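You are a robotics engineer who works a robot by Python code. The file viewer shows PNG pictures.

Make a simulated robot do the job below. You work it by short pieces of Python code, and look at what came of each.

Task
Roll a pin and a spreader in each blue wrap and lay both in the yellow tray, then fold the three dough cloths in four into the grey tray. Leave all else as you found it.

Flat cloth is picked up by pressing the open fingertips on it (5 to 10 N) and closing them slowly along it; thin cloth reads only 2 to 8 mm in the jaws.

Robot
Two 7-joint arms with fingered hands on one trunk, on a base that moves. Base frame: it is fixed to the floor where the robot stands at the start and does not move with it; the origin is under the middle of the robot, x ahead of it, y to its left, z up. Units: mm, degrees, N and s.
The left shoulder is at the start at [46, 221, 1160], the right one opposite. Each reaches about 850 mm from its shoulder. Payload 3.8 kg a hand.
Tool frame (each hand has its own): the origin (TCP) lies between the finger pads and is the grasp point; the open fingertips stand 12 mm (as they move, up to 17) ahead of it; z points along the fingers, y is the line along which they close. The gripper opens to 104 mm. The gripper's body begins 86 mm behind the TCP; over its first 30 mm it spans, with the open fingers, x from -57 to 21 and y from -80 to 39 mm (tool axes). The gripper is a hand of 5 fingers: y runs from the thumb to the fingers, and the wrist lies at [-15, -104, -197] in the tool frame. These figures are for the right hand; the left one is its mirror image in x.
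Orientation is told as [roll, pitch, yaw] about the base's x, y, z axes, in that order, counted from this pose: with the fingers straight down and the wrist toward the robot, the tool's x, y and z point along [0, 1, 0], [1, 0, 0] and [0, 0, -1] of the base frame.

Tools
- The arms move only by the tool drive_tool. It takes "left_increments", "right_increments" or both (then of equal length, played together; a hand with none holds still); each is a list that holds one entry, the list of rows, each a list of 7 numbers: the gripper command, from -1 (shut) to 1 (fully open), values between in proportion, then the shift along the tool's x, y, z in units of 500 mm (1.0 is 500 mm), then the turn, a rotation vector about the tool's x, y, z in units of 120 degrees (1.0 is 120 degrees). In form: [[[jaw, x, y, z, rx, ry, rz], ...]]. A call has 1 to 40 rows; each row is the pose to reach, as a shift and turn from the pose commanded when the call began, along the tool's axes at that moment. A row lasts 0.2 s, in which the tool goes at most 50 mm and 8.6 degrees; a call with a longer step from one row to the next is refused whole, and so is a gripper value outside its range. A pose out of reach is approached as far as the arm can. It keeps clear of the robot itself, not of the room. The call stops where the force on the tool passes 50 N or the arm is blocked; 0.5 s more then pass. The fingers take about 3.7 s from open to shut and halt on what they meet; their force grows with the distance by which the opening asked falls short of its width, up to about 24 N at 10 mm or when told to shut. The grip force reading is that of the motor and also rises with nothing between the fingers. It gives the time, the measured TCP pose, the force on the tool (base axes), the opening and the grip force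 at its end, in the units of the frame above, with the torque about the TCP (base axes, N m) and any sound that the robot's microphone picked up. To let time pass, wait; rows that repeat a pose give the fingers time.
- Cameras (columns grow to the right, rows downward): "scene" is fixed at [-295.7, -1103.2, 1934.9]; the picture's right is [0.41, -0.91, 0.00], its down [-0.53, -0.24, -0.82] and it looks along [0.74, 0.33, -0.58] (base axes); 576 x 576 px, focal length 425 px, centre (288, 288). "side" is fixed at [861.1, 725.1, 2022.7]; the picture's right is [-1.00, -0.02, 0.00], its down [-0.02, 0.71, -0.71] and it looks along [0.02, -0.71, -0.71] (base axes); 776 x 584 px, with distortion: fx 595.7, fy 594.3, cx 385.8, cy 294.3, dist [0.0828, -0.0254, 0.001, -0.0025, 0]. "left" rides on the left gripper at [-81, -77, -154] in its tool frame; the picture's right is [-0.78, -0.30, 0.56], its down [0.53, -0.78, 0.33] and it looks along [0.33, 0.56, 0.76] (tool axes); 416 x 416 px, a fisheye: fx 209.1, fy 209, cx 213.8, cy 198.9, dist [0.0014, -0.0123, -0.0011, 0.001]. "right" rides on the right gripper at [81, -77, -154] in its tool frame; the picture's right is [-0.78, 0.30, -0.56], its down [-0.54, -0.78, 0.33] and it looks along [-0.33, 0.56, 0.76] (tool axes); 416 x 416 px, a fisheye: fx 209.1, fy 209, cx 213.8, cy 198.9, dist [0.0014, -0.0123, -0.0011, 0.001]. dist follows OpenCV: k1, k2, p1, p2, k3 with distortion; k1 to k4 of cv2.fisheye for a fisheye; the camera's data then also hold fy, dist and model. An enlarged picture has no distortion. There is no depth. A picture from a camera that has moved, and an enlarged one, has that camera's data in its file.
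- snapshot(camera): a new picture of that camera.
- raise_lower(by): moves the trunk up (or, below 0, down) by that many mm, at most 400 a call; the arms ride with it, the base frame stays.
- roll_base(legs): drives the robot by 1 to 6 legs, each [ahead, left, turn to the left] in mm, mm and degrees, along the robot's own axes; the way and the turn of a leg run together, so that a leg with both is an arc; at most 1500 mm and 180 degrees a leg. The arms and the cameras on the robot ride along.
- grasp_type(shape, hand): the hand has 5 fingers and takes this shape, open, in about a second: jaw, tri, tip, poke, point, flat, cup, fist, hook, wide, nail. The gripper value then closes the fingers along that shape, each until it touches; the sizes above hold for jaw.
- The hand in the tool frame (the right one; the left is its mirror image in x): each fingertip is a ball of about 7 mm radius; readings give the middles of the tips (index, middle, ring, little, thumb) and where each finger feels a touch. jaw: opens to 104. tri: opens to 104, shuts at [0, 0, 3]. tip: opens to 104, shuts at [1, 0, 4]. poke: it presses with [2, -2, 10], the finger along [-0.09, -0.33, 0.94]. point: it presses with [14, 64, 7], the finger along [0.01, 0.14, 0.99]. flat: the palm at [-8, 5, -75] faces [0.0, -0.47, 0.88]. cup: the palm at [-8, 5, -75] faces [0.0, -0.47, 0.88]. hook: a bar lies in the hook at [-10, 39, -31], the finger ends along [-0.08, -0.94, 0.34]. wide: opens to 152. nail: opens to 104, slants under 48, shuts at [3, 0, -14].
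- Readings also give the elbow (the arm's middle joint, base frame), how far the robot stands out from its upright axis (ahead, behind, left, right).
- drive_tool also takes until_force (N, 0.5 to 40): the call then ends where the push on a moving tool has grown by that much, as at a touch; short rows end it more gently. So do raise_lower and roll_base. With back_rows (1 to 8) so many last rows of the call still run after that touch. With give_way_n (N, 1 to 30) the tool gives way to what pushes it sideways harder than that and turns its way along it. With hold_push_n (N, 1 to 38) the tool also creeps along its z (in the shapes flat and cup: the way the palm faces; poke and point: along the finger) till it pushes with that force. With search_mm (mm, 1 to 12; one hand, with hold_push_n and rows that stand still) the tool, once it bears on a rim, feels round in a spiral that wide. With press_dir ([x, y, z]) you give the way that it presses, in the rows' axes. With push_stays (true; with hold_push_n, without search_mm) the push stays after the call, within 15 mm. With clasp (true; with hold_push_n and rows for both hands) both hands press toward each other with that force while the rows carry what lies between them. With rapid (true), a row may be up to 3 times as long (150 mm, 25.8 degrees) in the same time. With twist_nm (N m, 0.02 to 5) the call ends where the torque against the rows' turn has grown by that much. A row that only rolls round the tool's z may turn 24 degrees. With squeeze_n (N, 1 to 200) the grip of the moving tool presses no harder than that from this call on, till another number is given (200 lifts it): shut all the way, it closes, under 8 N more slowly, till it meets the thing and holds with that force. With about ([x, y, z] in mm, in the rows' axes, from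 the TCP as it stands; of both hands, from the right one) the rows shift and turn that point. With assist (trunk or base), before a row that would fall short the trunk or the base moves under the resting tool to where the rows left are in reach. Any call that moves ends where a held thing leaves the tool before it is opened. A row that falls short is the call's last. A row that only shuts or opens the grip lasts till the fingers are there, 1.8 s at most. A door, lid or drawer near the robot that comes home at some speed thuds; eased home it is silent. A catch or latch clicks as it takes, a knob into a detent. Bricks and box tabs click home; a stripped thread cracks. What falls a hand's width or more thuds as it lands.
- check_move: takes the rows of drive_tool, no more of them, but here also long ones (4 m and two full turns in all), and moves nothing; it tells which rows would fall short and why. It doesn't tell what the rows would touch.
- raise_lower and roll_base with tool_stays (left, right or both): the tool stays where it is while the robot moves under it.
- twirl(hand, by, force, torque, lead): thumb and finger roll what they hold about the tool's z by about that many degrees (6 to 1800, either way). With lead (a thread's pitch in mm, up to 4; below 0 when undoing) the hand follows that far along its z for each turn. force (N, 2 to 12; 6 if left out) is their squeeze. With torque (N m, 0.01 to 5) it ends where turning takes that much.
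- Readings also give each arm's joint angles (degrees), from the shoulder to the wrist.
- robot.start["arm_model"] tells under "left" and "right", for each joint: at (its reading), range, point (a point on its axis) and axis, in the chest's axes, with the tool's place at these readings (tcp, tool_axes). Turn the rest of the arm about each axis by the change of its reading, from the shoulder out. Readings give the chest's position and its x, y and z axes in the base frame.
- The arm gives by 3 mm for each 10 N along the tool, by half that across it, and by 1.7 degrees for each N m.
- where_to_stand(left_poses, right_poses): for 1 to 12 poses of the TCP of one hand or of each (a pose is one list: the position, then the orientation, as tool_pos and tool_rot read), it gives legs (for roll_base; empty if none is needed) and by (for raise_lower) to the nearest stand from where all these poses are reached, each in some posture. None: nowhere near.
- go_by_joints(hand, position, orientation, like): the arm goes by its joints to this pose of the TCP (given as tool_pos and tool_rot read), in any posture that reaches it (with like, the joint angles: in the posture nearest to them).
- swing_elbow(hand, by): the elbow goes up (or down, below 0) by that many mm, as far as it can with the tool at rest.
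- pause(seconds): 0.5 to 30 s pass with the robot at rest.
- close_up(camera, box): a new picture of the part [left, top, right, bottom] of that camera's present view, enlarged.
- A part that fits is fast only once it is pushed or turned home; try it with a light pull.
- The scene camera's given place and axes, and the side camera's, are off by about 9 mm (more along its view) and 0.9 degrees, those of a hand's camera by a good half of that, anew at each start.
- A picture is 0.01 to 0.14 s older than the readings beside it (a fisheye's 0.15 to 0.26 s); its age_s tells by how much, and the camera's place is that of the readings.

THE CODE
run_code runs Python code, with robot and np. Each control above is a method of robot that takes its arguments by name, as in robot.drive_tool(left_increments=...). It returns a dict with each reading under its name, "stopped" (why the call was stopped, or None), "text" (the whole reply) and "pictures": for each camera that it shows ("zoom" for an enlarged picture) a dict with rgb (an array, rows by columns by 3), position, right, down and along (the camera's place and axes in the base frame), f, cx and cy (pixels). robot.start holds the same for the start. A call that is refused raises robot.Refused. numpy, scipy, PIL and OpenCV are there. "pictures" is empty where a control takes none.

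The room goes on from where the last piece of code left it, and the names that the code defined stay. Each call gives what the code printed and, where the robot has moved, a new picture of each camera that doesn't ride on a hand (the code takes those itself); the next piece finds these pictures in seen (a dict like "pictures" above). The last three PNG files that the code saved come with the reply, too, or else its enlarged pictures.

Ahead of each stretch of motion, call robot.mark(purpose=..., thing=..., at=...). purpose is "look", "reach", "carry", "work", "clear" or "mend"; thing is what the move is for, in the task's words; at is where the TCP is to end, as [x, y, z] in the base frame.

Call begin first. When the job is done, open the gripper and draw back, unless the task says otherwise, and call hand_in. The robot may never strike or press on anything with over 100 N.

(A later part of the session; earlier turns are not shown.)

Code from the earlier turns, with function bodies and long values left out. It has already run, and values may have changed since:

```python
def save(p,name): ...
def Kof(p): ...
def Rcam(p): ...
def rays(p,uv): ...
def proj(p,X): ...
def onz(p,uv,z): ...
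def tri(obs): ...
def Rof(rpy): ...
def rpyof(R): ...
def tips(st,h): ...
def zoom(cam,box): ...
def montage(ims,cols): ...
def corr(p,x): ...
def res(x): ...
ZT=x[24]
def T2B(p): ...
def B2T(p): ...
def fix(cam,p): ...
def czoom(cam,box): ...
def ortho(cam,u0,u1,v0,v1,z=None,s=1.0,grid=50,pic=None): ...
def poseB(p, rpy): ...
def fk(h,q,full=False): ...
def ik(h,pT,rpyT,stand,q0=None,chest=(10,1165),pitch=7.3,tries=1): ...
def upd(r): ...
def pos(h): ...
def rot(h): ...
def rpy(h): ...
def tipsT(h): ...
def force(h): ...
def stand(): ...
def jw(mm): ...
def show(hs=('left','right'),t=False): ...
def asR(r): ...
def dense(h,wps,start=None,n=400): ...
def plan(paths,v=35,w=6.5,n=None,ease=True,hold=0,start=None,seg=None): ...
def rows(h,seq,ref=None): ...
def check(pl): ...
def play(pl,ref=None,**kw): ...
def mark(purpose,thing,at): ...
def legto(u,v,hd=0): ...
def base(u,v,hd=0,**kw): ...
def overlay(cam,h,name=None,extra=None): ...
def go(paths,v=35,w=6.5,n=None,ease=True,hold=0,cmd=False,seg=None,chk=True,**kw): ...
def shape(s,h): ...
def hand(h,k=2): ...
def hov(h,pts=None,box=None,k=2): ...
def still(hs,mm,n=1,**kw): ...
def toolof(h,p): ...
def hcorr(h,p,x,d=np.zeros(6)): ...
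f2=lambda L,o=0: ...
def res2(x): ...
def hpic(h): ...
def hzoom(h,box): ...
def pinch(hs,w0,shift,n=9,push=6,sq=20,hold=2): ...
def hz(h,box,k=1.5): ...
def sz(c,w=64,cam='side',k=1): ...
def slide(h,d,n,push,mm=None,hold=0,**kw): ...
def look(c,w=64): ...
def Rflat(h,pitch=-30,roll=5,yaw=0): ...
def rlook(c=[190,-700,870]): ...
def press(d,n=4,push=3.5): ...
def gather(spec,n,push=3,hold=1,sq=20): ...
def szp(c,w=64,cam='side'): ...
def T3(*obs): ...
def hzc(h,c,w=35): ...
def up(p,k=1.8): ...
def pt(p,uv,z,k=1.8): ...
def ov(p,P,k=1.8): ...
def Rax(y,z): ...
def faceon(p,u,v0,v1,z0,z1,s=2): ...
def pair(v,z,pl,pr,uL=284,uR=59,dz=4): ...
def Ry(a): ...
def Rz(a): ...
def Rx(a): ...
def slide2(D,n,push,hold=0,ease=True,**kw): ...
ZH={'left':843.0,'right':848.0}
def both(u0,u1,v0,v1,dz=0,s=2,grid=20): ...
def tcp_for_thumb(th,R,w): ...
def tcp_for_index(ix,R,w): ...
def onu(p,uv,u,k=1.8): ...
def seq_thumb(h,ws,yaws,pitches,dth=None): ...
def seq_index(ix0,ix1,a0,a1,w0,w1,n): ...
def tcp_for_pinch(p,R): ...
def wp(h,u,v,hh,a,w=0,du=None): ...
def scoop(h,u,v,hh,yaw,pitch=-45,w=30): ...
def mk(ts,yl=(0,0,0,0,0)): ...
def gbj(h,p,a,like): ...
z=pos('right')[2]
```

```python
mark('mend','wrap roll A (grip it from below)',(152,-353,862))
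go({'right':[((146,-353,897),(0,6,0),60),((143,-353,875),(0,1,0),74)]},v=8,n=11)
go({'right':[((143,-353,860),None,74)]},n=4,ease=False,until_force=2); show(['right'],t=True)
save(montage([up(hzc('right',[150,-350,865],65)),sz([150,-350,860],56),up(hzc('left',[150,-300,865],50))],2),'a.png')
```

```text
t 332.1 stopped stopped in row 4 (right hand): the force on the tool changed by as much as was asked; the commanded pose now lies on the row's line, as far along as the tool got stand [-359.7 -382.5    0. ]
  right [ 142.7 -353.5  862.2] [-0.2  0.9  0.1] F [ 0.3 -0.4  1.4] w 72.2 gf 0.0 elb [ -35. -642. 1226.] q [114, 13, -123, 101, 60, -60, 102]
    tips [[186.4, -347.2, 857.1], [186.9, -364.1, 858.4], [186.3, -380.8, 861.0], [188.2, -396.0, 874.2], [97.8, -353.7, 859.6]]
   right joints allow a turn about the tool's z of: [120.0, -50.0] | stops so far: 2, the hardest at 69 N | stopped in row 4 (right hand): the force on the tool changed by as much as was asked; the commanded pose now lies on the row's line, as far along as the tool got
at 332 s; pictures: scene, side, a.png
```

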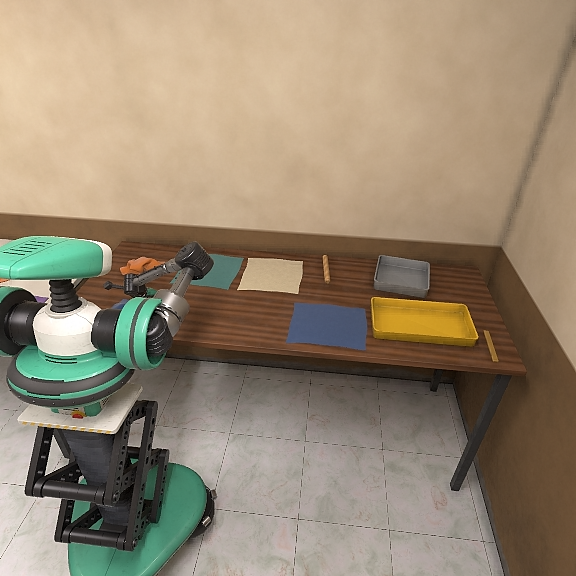

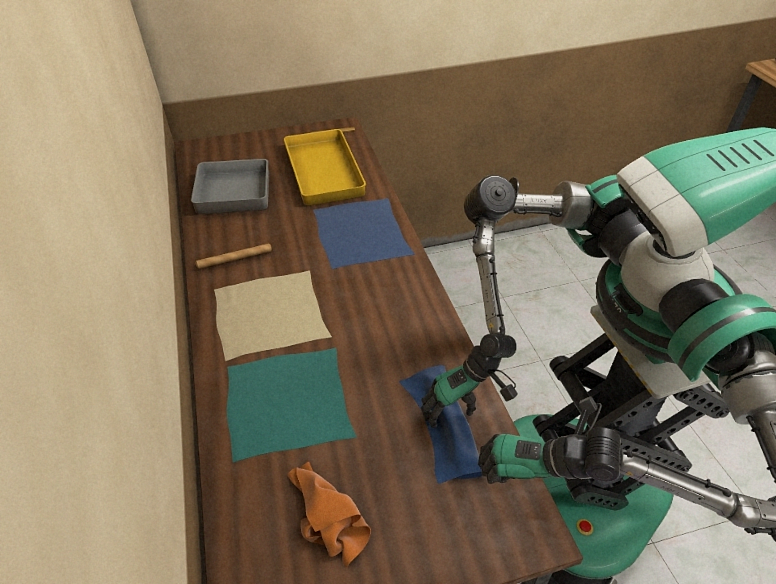

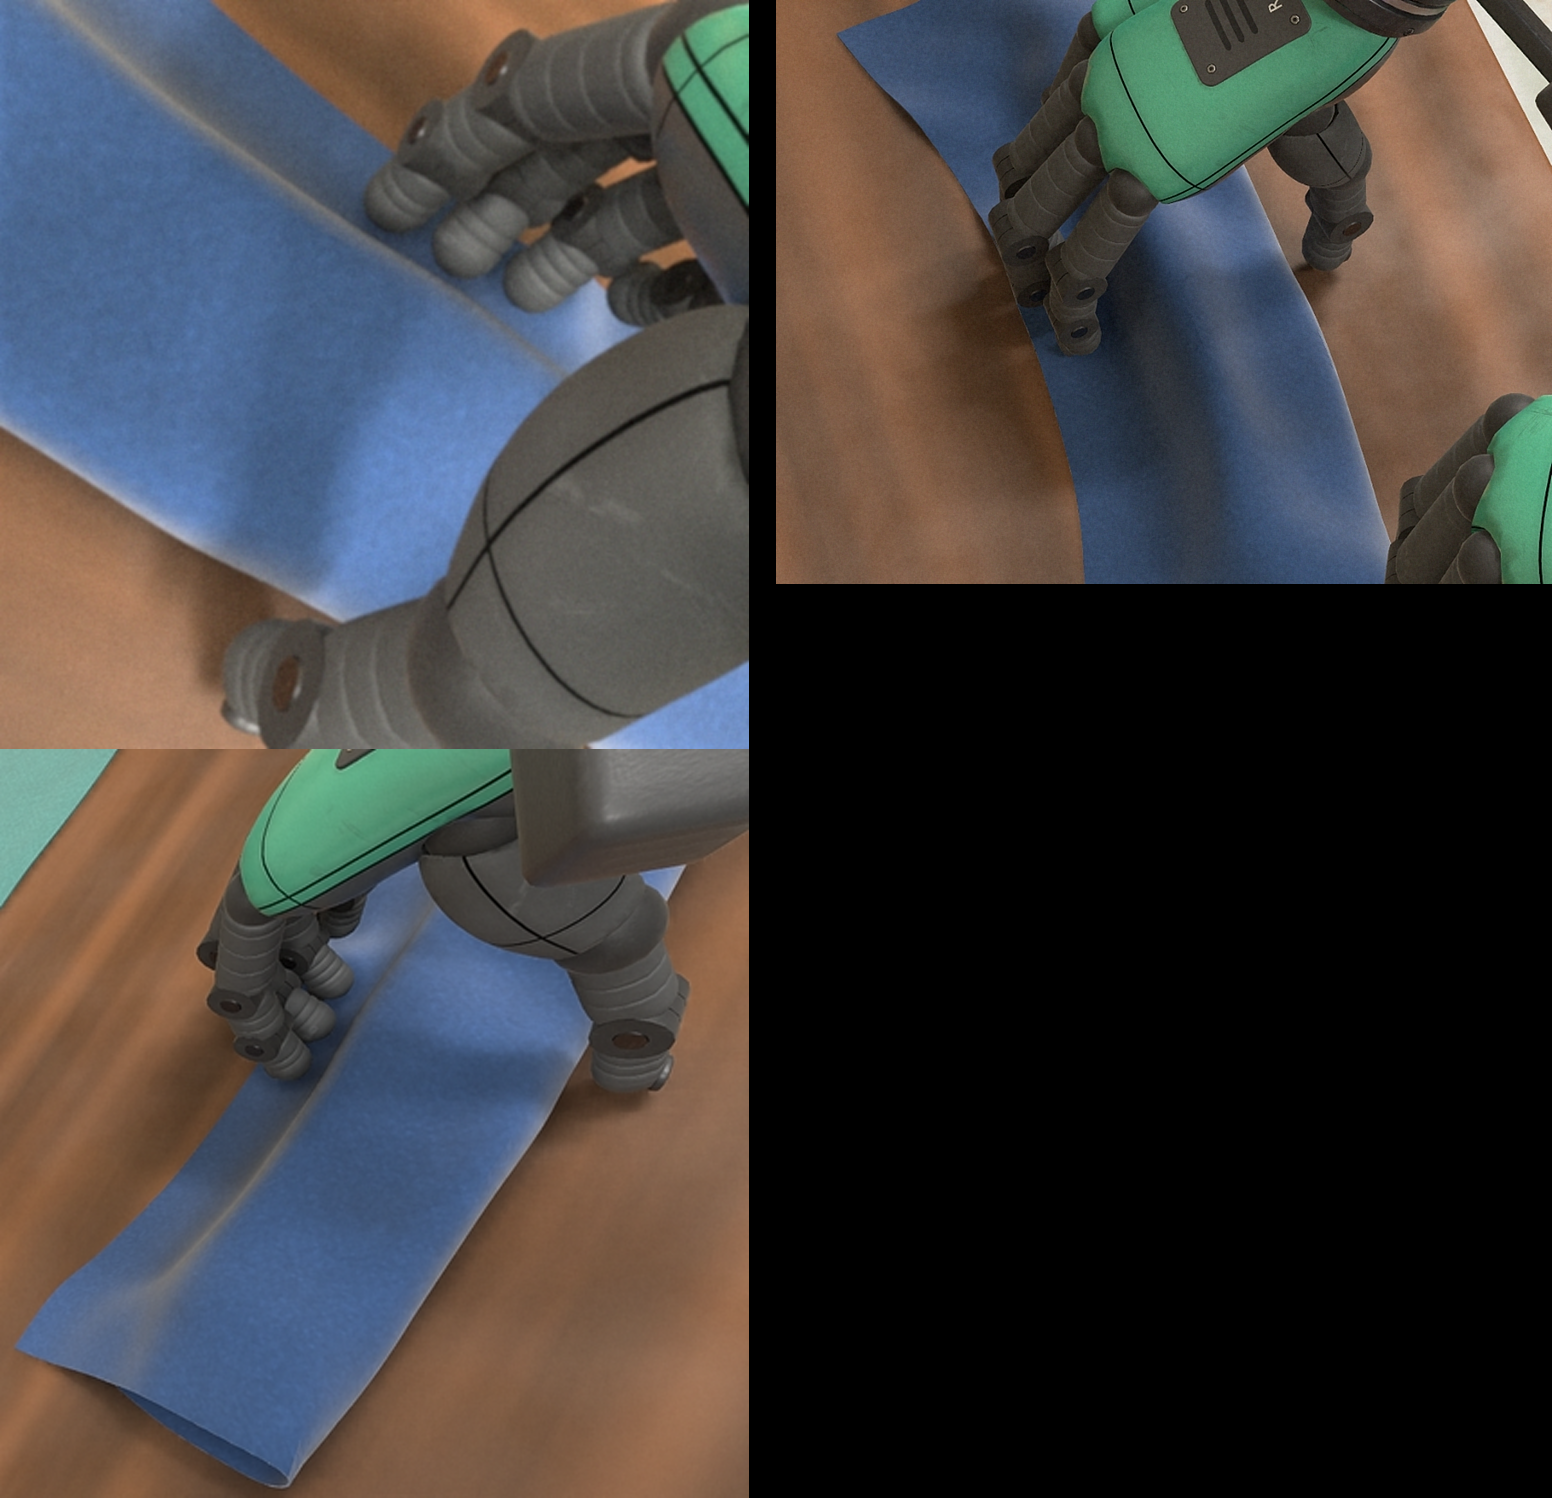

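```python
go({'right':[((145,-353.5,862.5),(0,-1,0),44)]},n=7,ease=False,squeeze_n=8); show(['right'],t=True)
ims=[up(hzc('right',[150,-350,865],65)),up(hzc('left',[150,-300,865],50))]
go({'right':[((149,-353.5,862.7),(0,-1,0),16)]},n=8,ease=False,hold=2,squeeze_n=8); show(['right'],t=True)
save(montage(ims+[up(hzc('right',[150,-350,865],65)),up(hzc('left',[150,-300,865],50))],2),'a.png')
```

```text
t 334.0 stopped None stand [-359.7 -382.5    0. ]
  right [ 144.3 -353.1  863. ] [ 0.  -0.6 -0.4] F [-0.6 -0.1  3.7] w 43.8 gf 5.9 elb [ -34. -641. 1226.] q [114, 12, -124, 102, 58, -60, 105]
    tips [[172.2, -347.2, 858.7], [174.4, -363.8, 859.4], [170.9, -381.4, 862.9], [171.4, -396.3, 875.7], [116.9, -353.1, 859.7]]
   right joints allow a turn about the tool's z of: [120.0, -50.0] | stops so far: 2, the hardest at 69 N
t 336.7 stopped None stand [-359.7 -382.5    0. ]
  right [ 149.3 -353.2  862.7] [ 0.  -1.2  0.1] F [ 1.  -0.1  2. ] w 22.7 gf 7.7 elb [ -35. -642. 1225.] q [114, 12, -124, 101, 57, -60, 104]
    tips [[168.8, -347.3, 859.4], [168.3, -363.6, 859.6], [165.5, -380.7, 862.0], [163.6, -395.6, 875.0], [130.1, -352.2, 859.1]]
   left_mean force: [0.22, -0.33, -0.26] | right_mean force: [0.81, 0.14, 1.81] | right joints allow a turn about the tool's z of: [120.0, -50.0] | stops so far: 2, the hardest at 69 N
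at 337 s; pictures: scene, side, a.png
```

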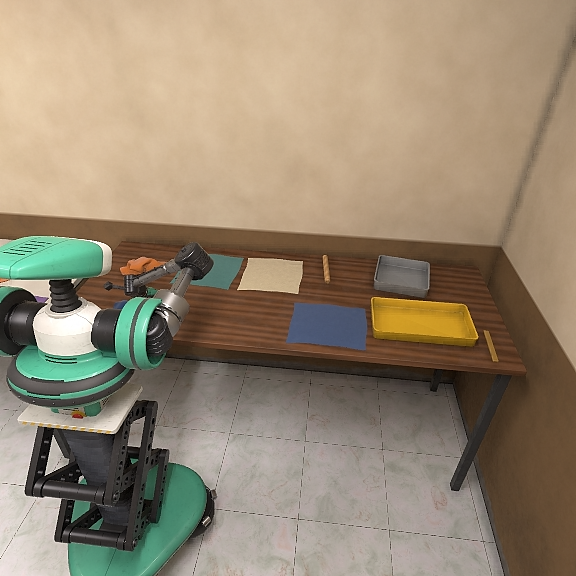

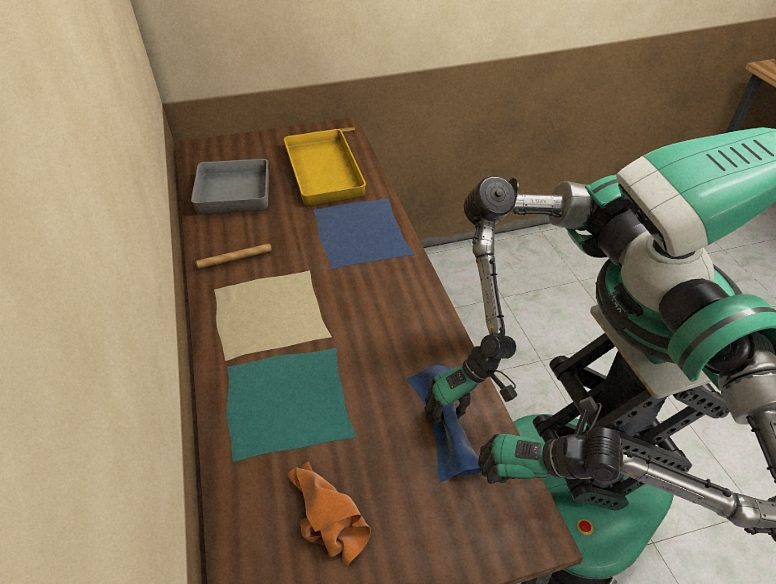

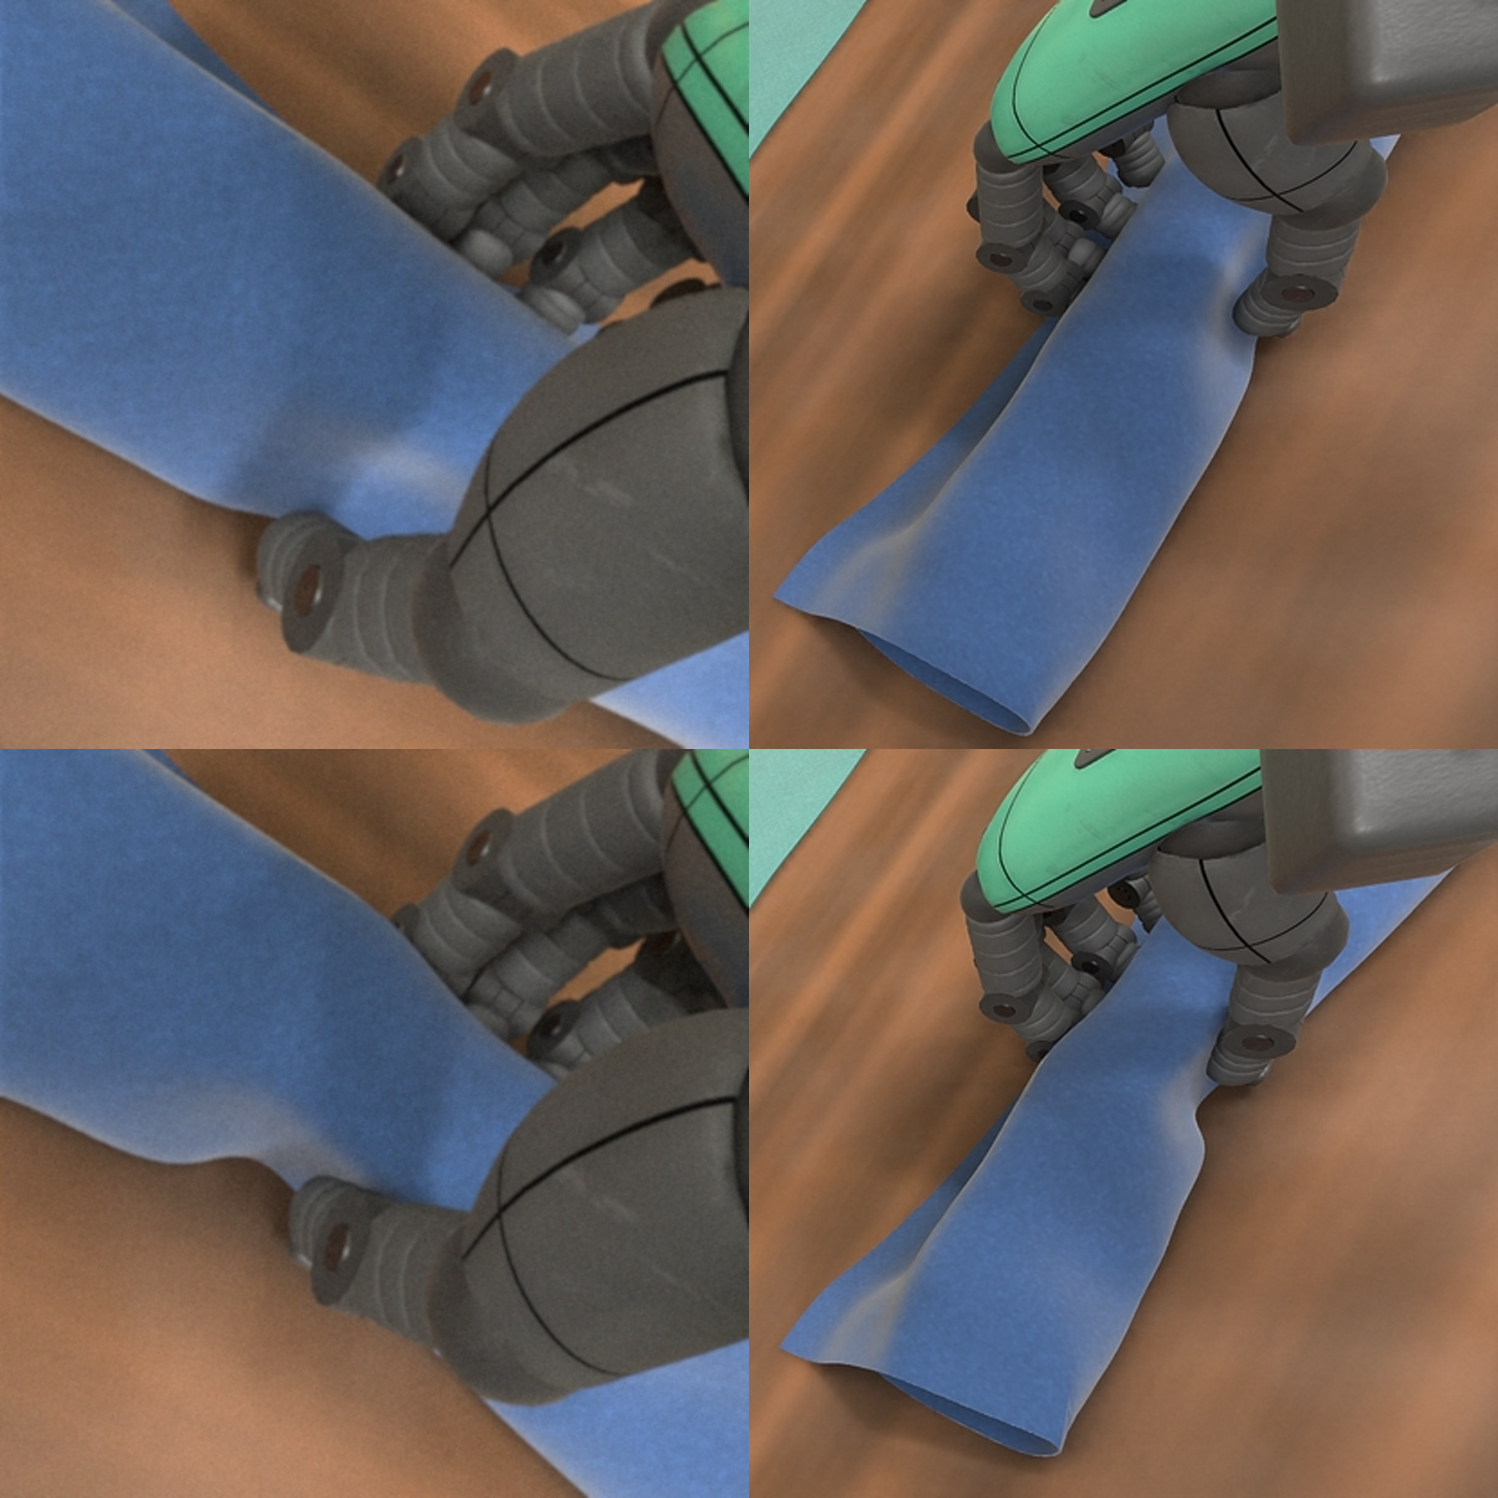

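```python
mark('carry','wrap roll A',(255,-1450,870))
go({'right':[((149,-353.5,875),(0,-1,0),10),((149,-353.5,900),(0,0,0),10)]},v=6,squeeze_n=8); show(['right'],t=True)
save(montage([up(hzc('right',[150,-350,895],70)),sz([150,-350,890],80),up(hzc('left',[150,-300,895],60))],2),'a.png')
```

```text
t 339.8 stopped None stand [-359.7 -382.5    0. ]
  right [ 149.5 -353.9  899.5] [-0.1 -0.1  0.1] F [ 0.2  0.  -0.8] w 21.6 gf 7.8 elb [ -40. -652. 1242.] q [117, 15, -120, 102, 63, -62, 99]
    tips [[168.9, -348.0, 895.8], [167.3, -364.6, 896.7], [165.0, -382.1, 898.7], [164.0, -396.3, 911.6], [130.2, -352.9, 896.3]]
   right joints allow a turn about the tool's z of: [120.0, -50.0] | stops so far: 2, the hardest at 69 N
at 340 s; pictures: scene, side, a.png
```

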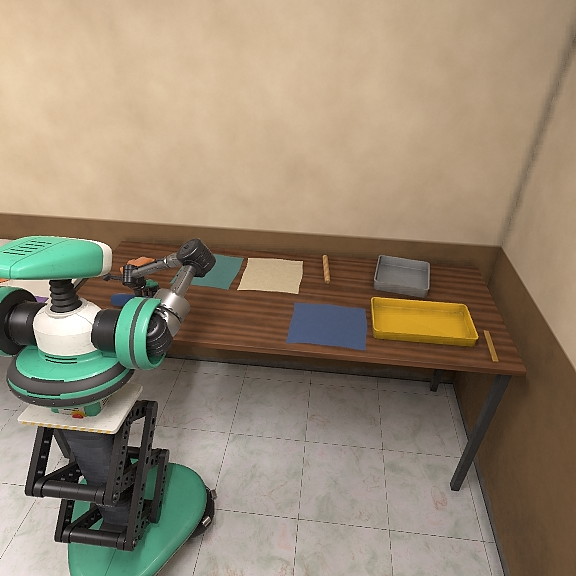

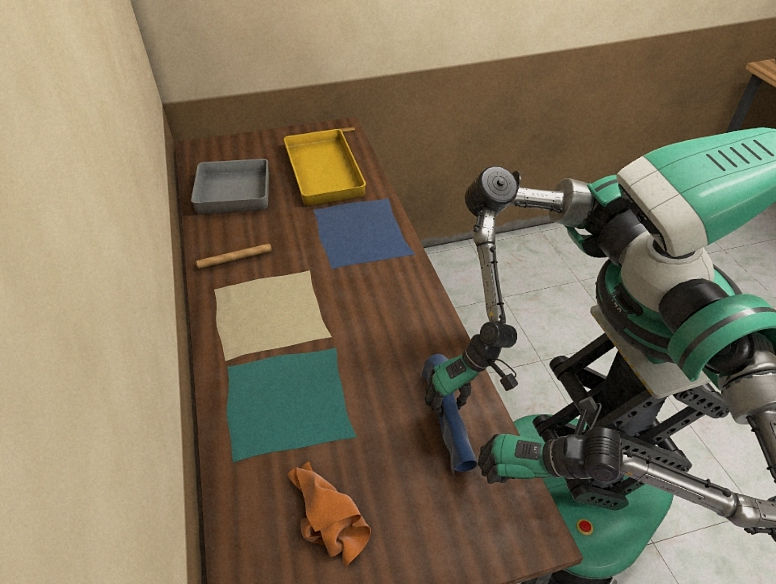

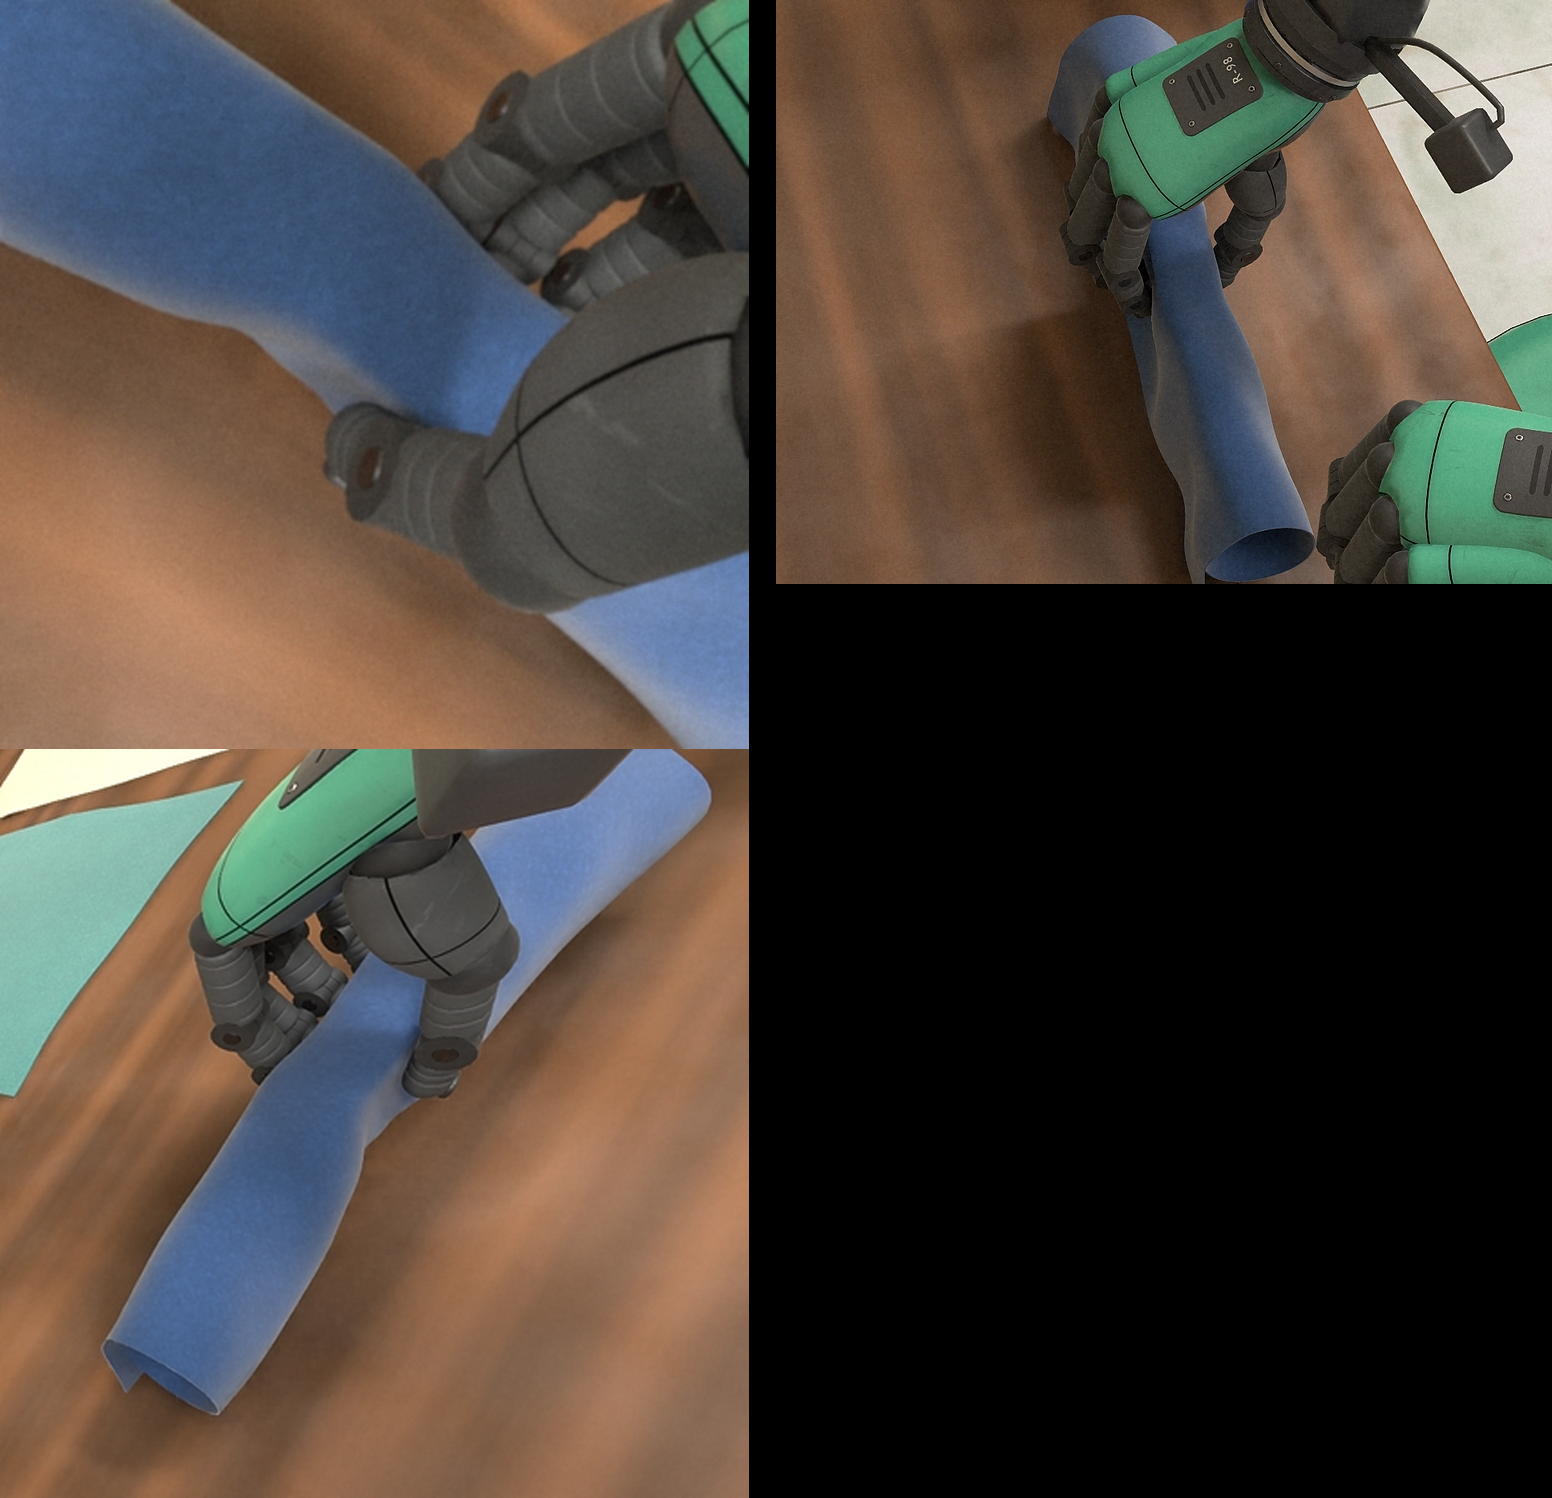

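```python
go({'right':[((152,-400,935),None,10),((165,-575,950),(0,0,0),10)],'left':[((150,-150,1020),None,23),((150,-190,1020),None,23)]},v=25)
base(-330,-1255,0); show()
save(montage([ortho('right',40,380,-1700,-1220,z=ZH['right']+45,s=2,grid=20,pic=hpic('right')),sz([200,-1450,900],80),ortho('scene',40,380,-1700,-1220,z=ZT+45,s=2,grid=50),up(hzc('left',pos('right'),60))],2),'a.png')
```

```text
t 368.4 stopped None stand [ -330.9 -1262.3     0.6]
  left [  182.3 -1065.7  1019.8] [ -0.1 -15.1 -34.1] F [-0.2 -0.  -0.3] w 22.9 gf 0.2 elb [-184. -779. 1076.] q [48, 66, -30, 121, 73, -58, 9]
  right [  201.2 -1450.5   948.7] [0.4 0.2 0.7] F [ 0.3 -0.3 -0.9] w 21.6 gf 8.4 elb [ -109. -1712.  1229.] q [125, 56, -123, 116, 64, -56, 70]
   stops so far: 2, the hardest at 69 N
at 369 s; pictures: scene, side, a.png
```

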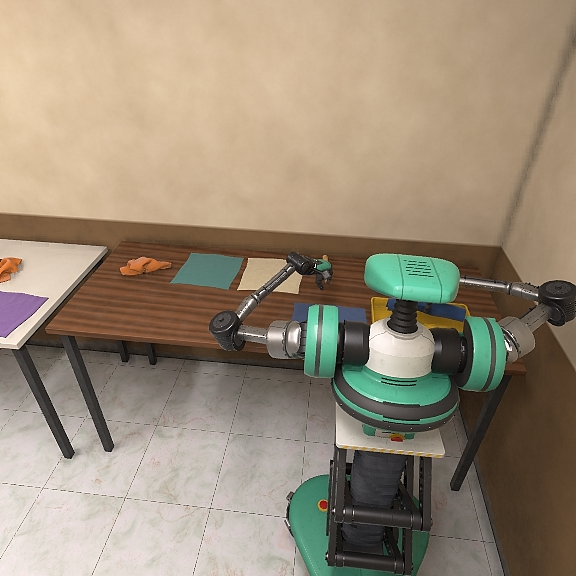

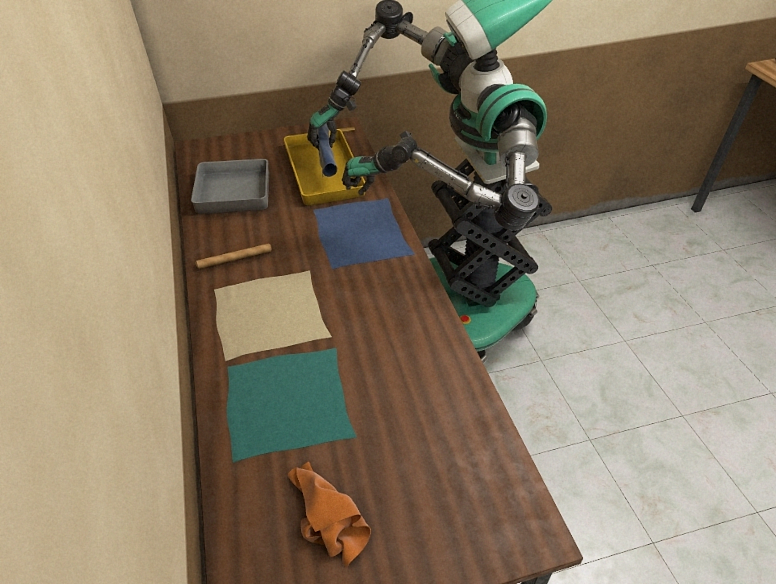

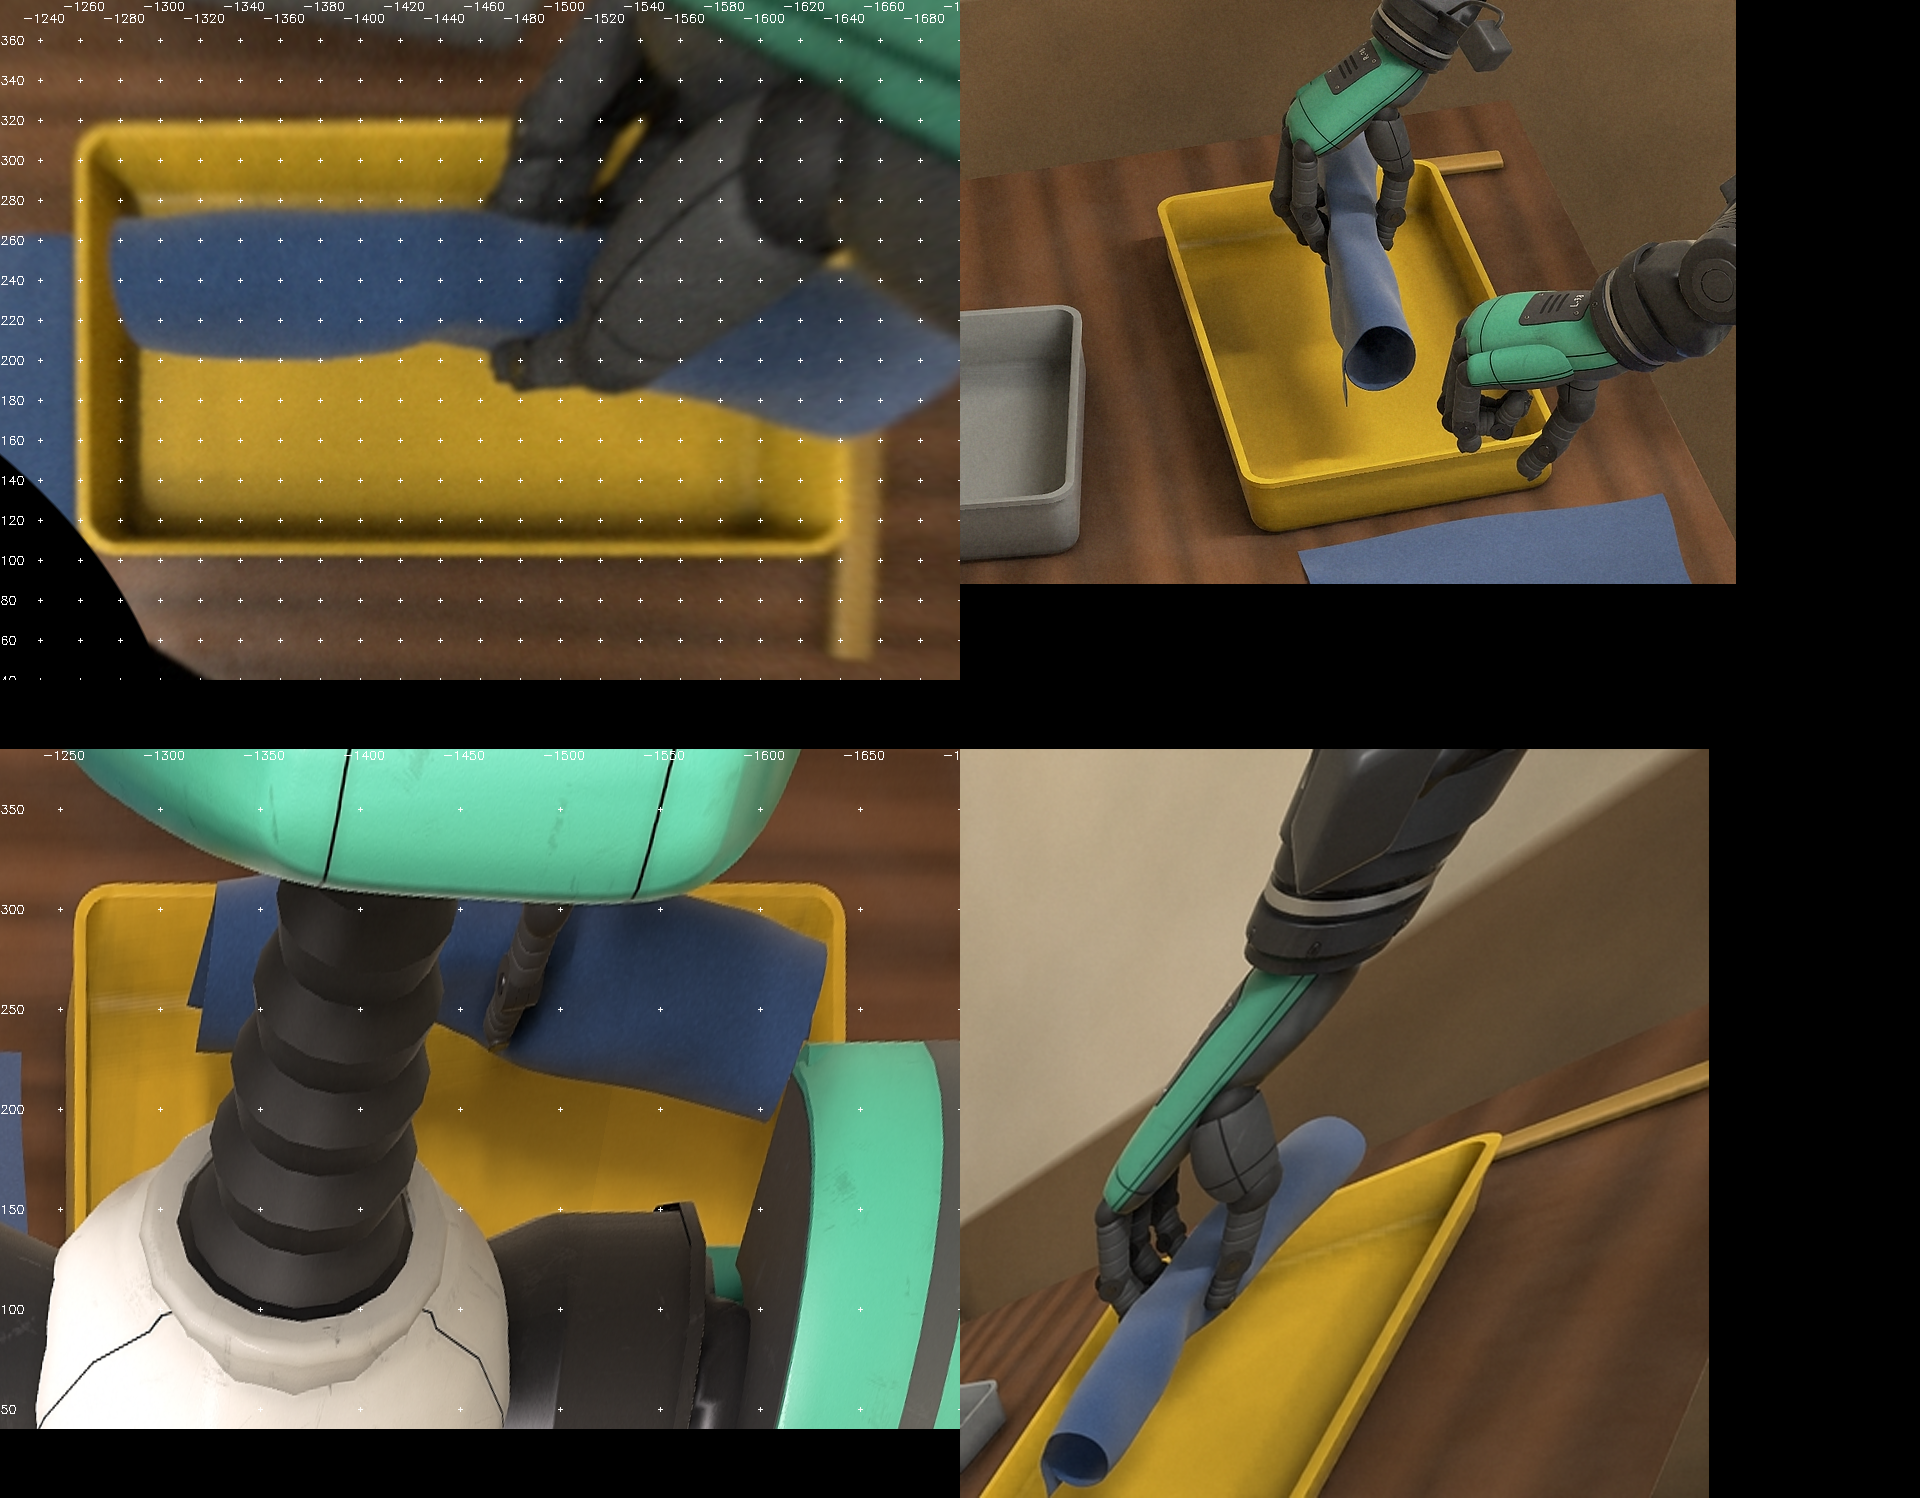

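```python
go({'right':[((186,-1450,915),(0,8,6),10),((196,-1450,893),(0,10,6),10),((222,-1450,880),(0,6,6),10),((246,-1450,871),(0,0,6),10)]},v=11); show(['right'])
ims=[up(hzc('left',pos('right'),50)),sz([230,-1400,870],48)]
go({'right':[((250,-1450,863),(0,-1,6),10)]},n=4,ease=False,until_force=1.8); show(['right'])
save(montage(ims+[up(hzc('left',pos('right'),50)),sz([230,-1400,870],48)],2),'a.png')
```

```text
t 372.2 stopped None stand [ -330.9 -1262.1     0.6]
  right [  246.  -1450.6   871.8] [ 0.  -0.1  6. ] F [ 0.  -0.2  1.4] w 20.9 gf 8.0 elb [  -76. -1691.  1191.] q [110, 50, -121, 103, 58, -45, 65]
   right joints allow a turn about the tool's z of: [150.0, -20.0] | stops so far: 2, the hardest at 69 N
t 373.7 stopped stopped in row 3 (right hand): the force on the tool changed by as much as was asked; the commanded pose now lies on the row's line, as far along as the tool got stand [ -330.9 -1262.1     0.6]
  right [  246.1 -1450.7   871.3] [ 0.1 -0.5  6. ] F [0.3 0.  1.1] w 20.0 gf 8.0 elb [  -76. -1691.  1190.] q [110, 51, -121, 103, 57, -45, 65]
   right joints allow a turn about the tool's z of: [150.0, -20.0] | stops so far: 2, the hardest at 69 N | stopped in row 3 (right hand): the force on the tool changed by as much as was asked; the commanded pose now lies on the row's line, as far along as the tool got
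at 374 s; pictures: scene, side, a.png
```

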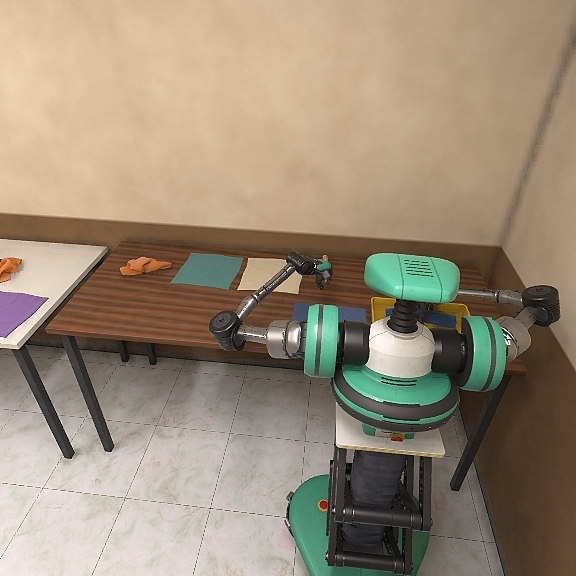

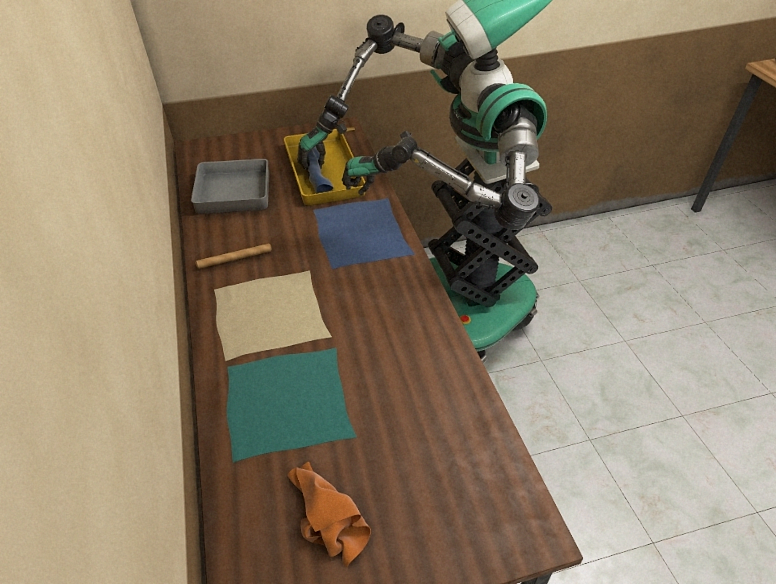

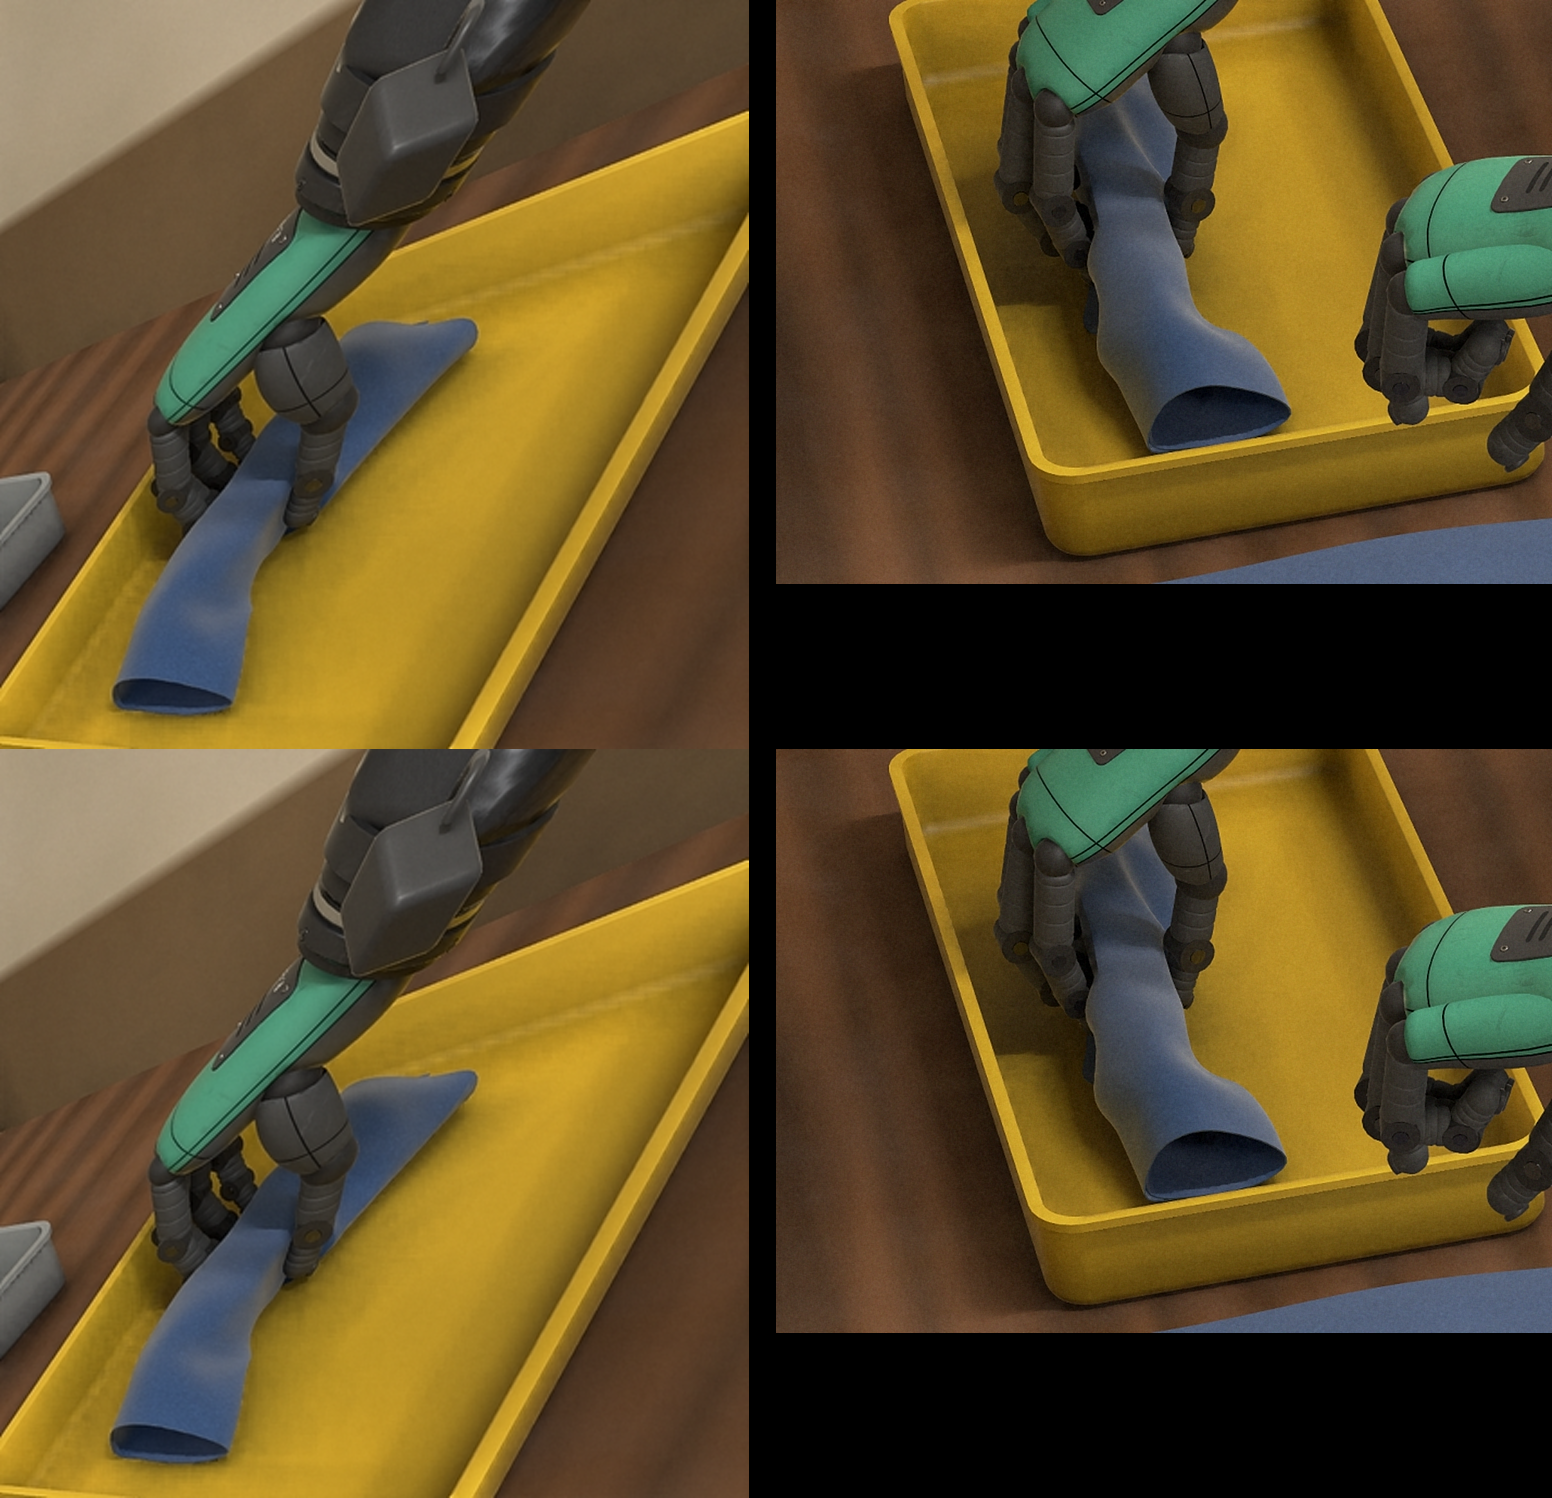

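```python
mark('clear','wrap roll A',(235,-1460,935))
go({'right':[((244,-1450.7,872),None,48)]},n=7,ease=False)
go({'right':[((243,-1451,900),None,52),((215,-1490,945),(0,-4,20),52)]},v=20); show(['right'])
save(montage([ortho('right',40,380,-1760,-1220,z=ZH['right']+18,s=2,grid=20,pic=hpic('right')),sz([230,-1400,870],48),up(hzc('left',[240,-1400,865],45)),ortho('right',0,260,-1800,-1600,z=ZH['right']+6,s=3,grid=20,pic=hpic('right'))],2),'a.png')
```

```text
t 378.6 stopped None stand [ -330.9 -1262.1     0.6]
  right [  215.5 -1490.    945.6] [-0.2 -4.1 19.9] F [ 0.1 -0.1  0.1] w 50.6 gf 0.0 elb [ -147. -1742.  1196.] q [118, 68, -118, 112, 71, -42, 35]
   right joints allow a turn about the tool's z of: [150.0, -180.0] | stops so far: 2, the hardest at 69 N
at 379 s; pictures: scene, side
```

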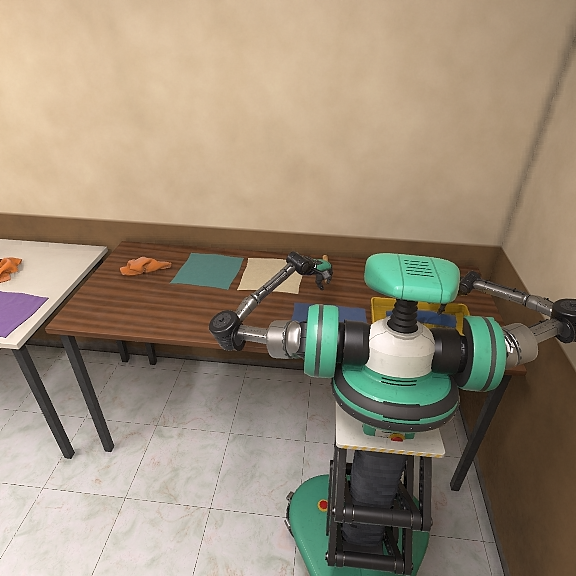

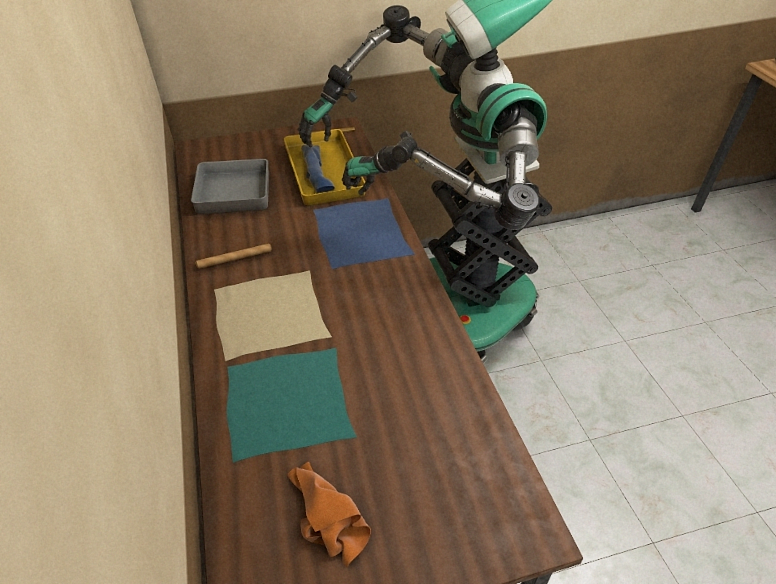

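```python
save(montage([sz([230,-1400,870],48),up(hzc('left',[240,-1400,865],45))],2),'a.png')
save(montage([ortho('right',40,380,-1760,-1220,z=ZH['right']+18,s=1.6,grid=20,pic=hpic('right')),ortho('right',0,260,-1800,-1600,z=ZH['right']+6,s=2,grid=20,pic=hpic('right'))],2),'b.png')
```

```text
at 379 s; pictures: a.png, b.png
```

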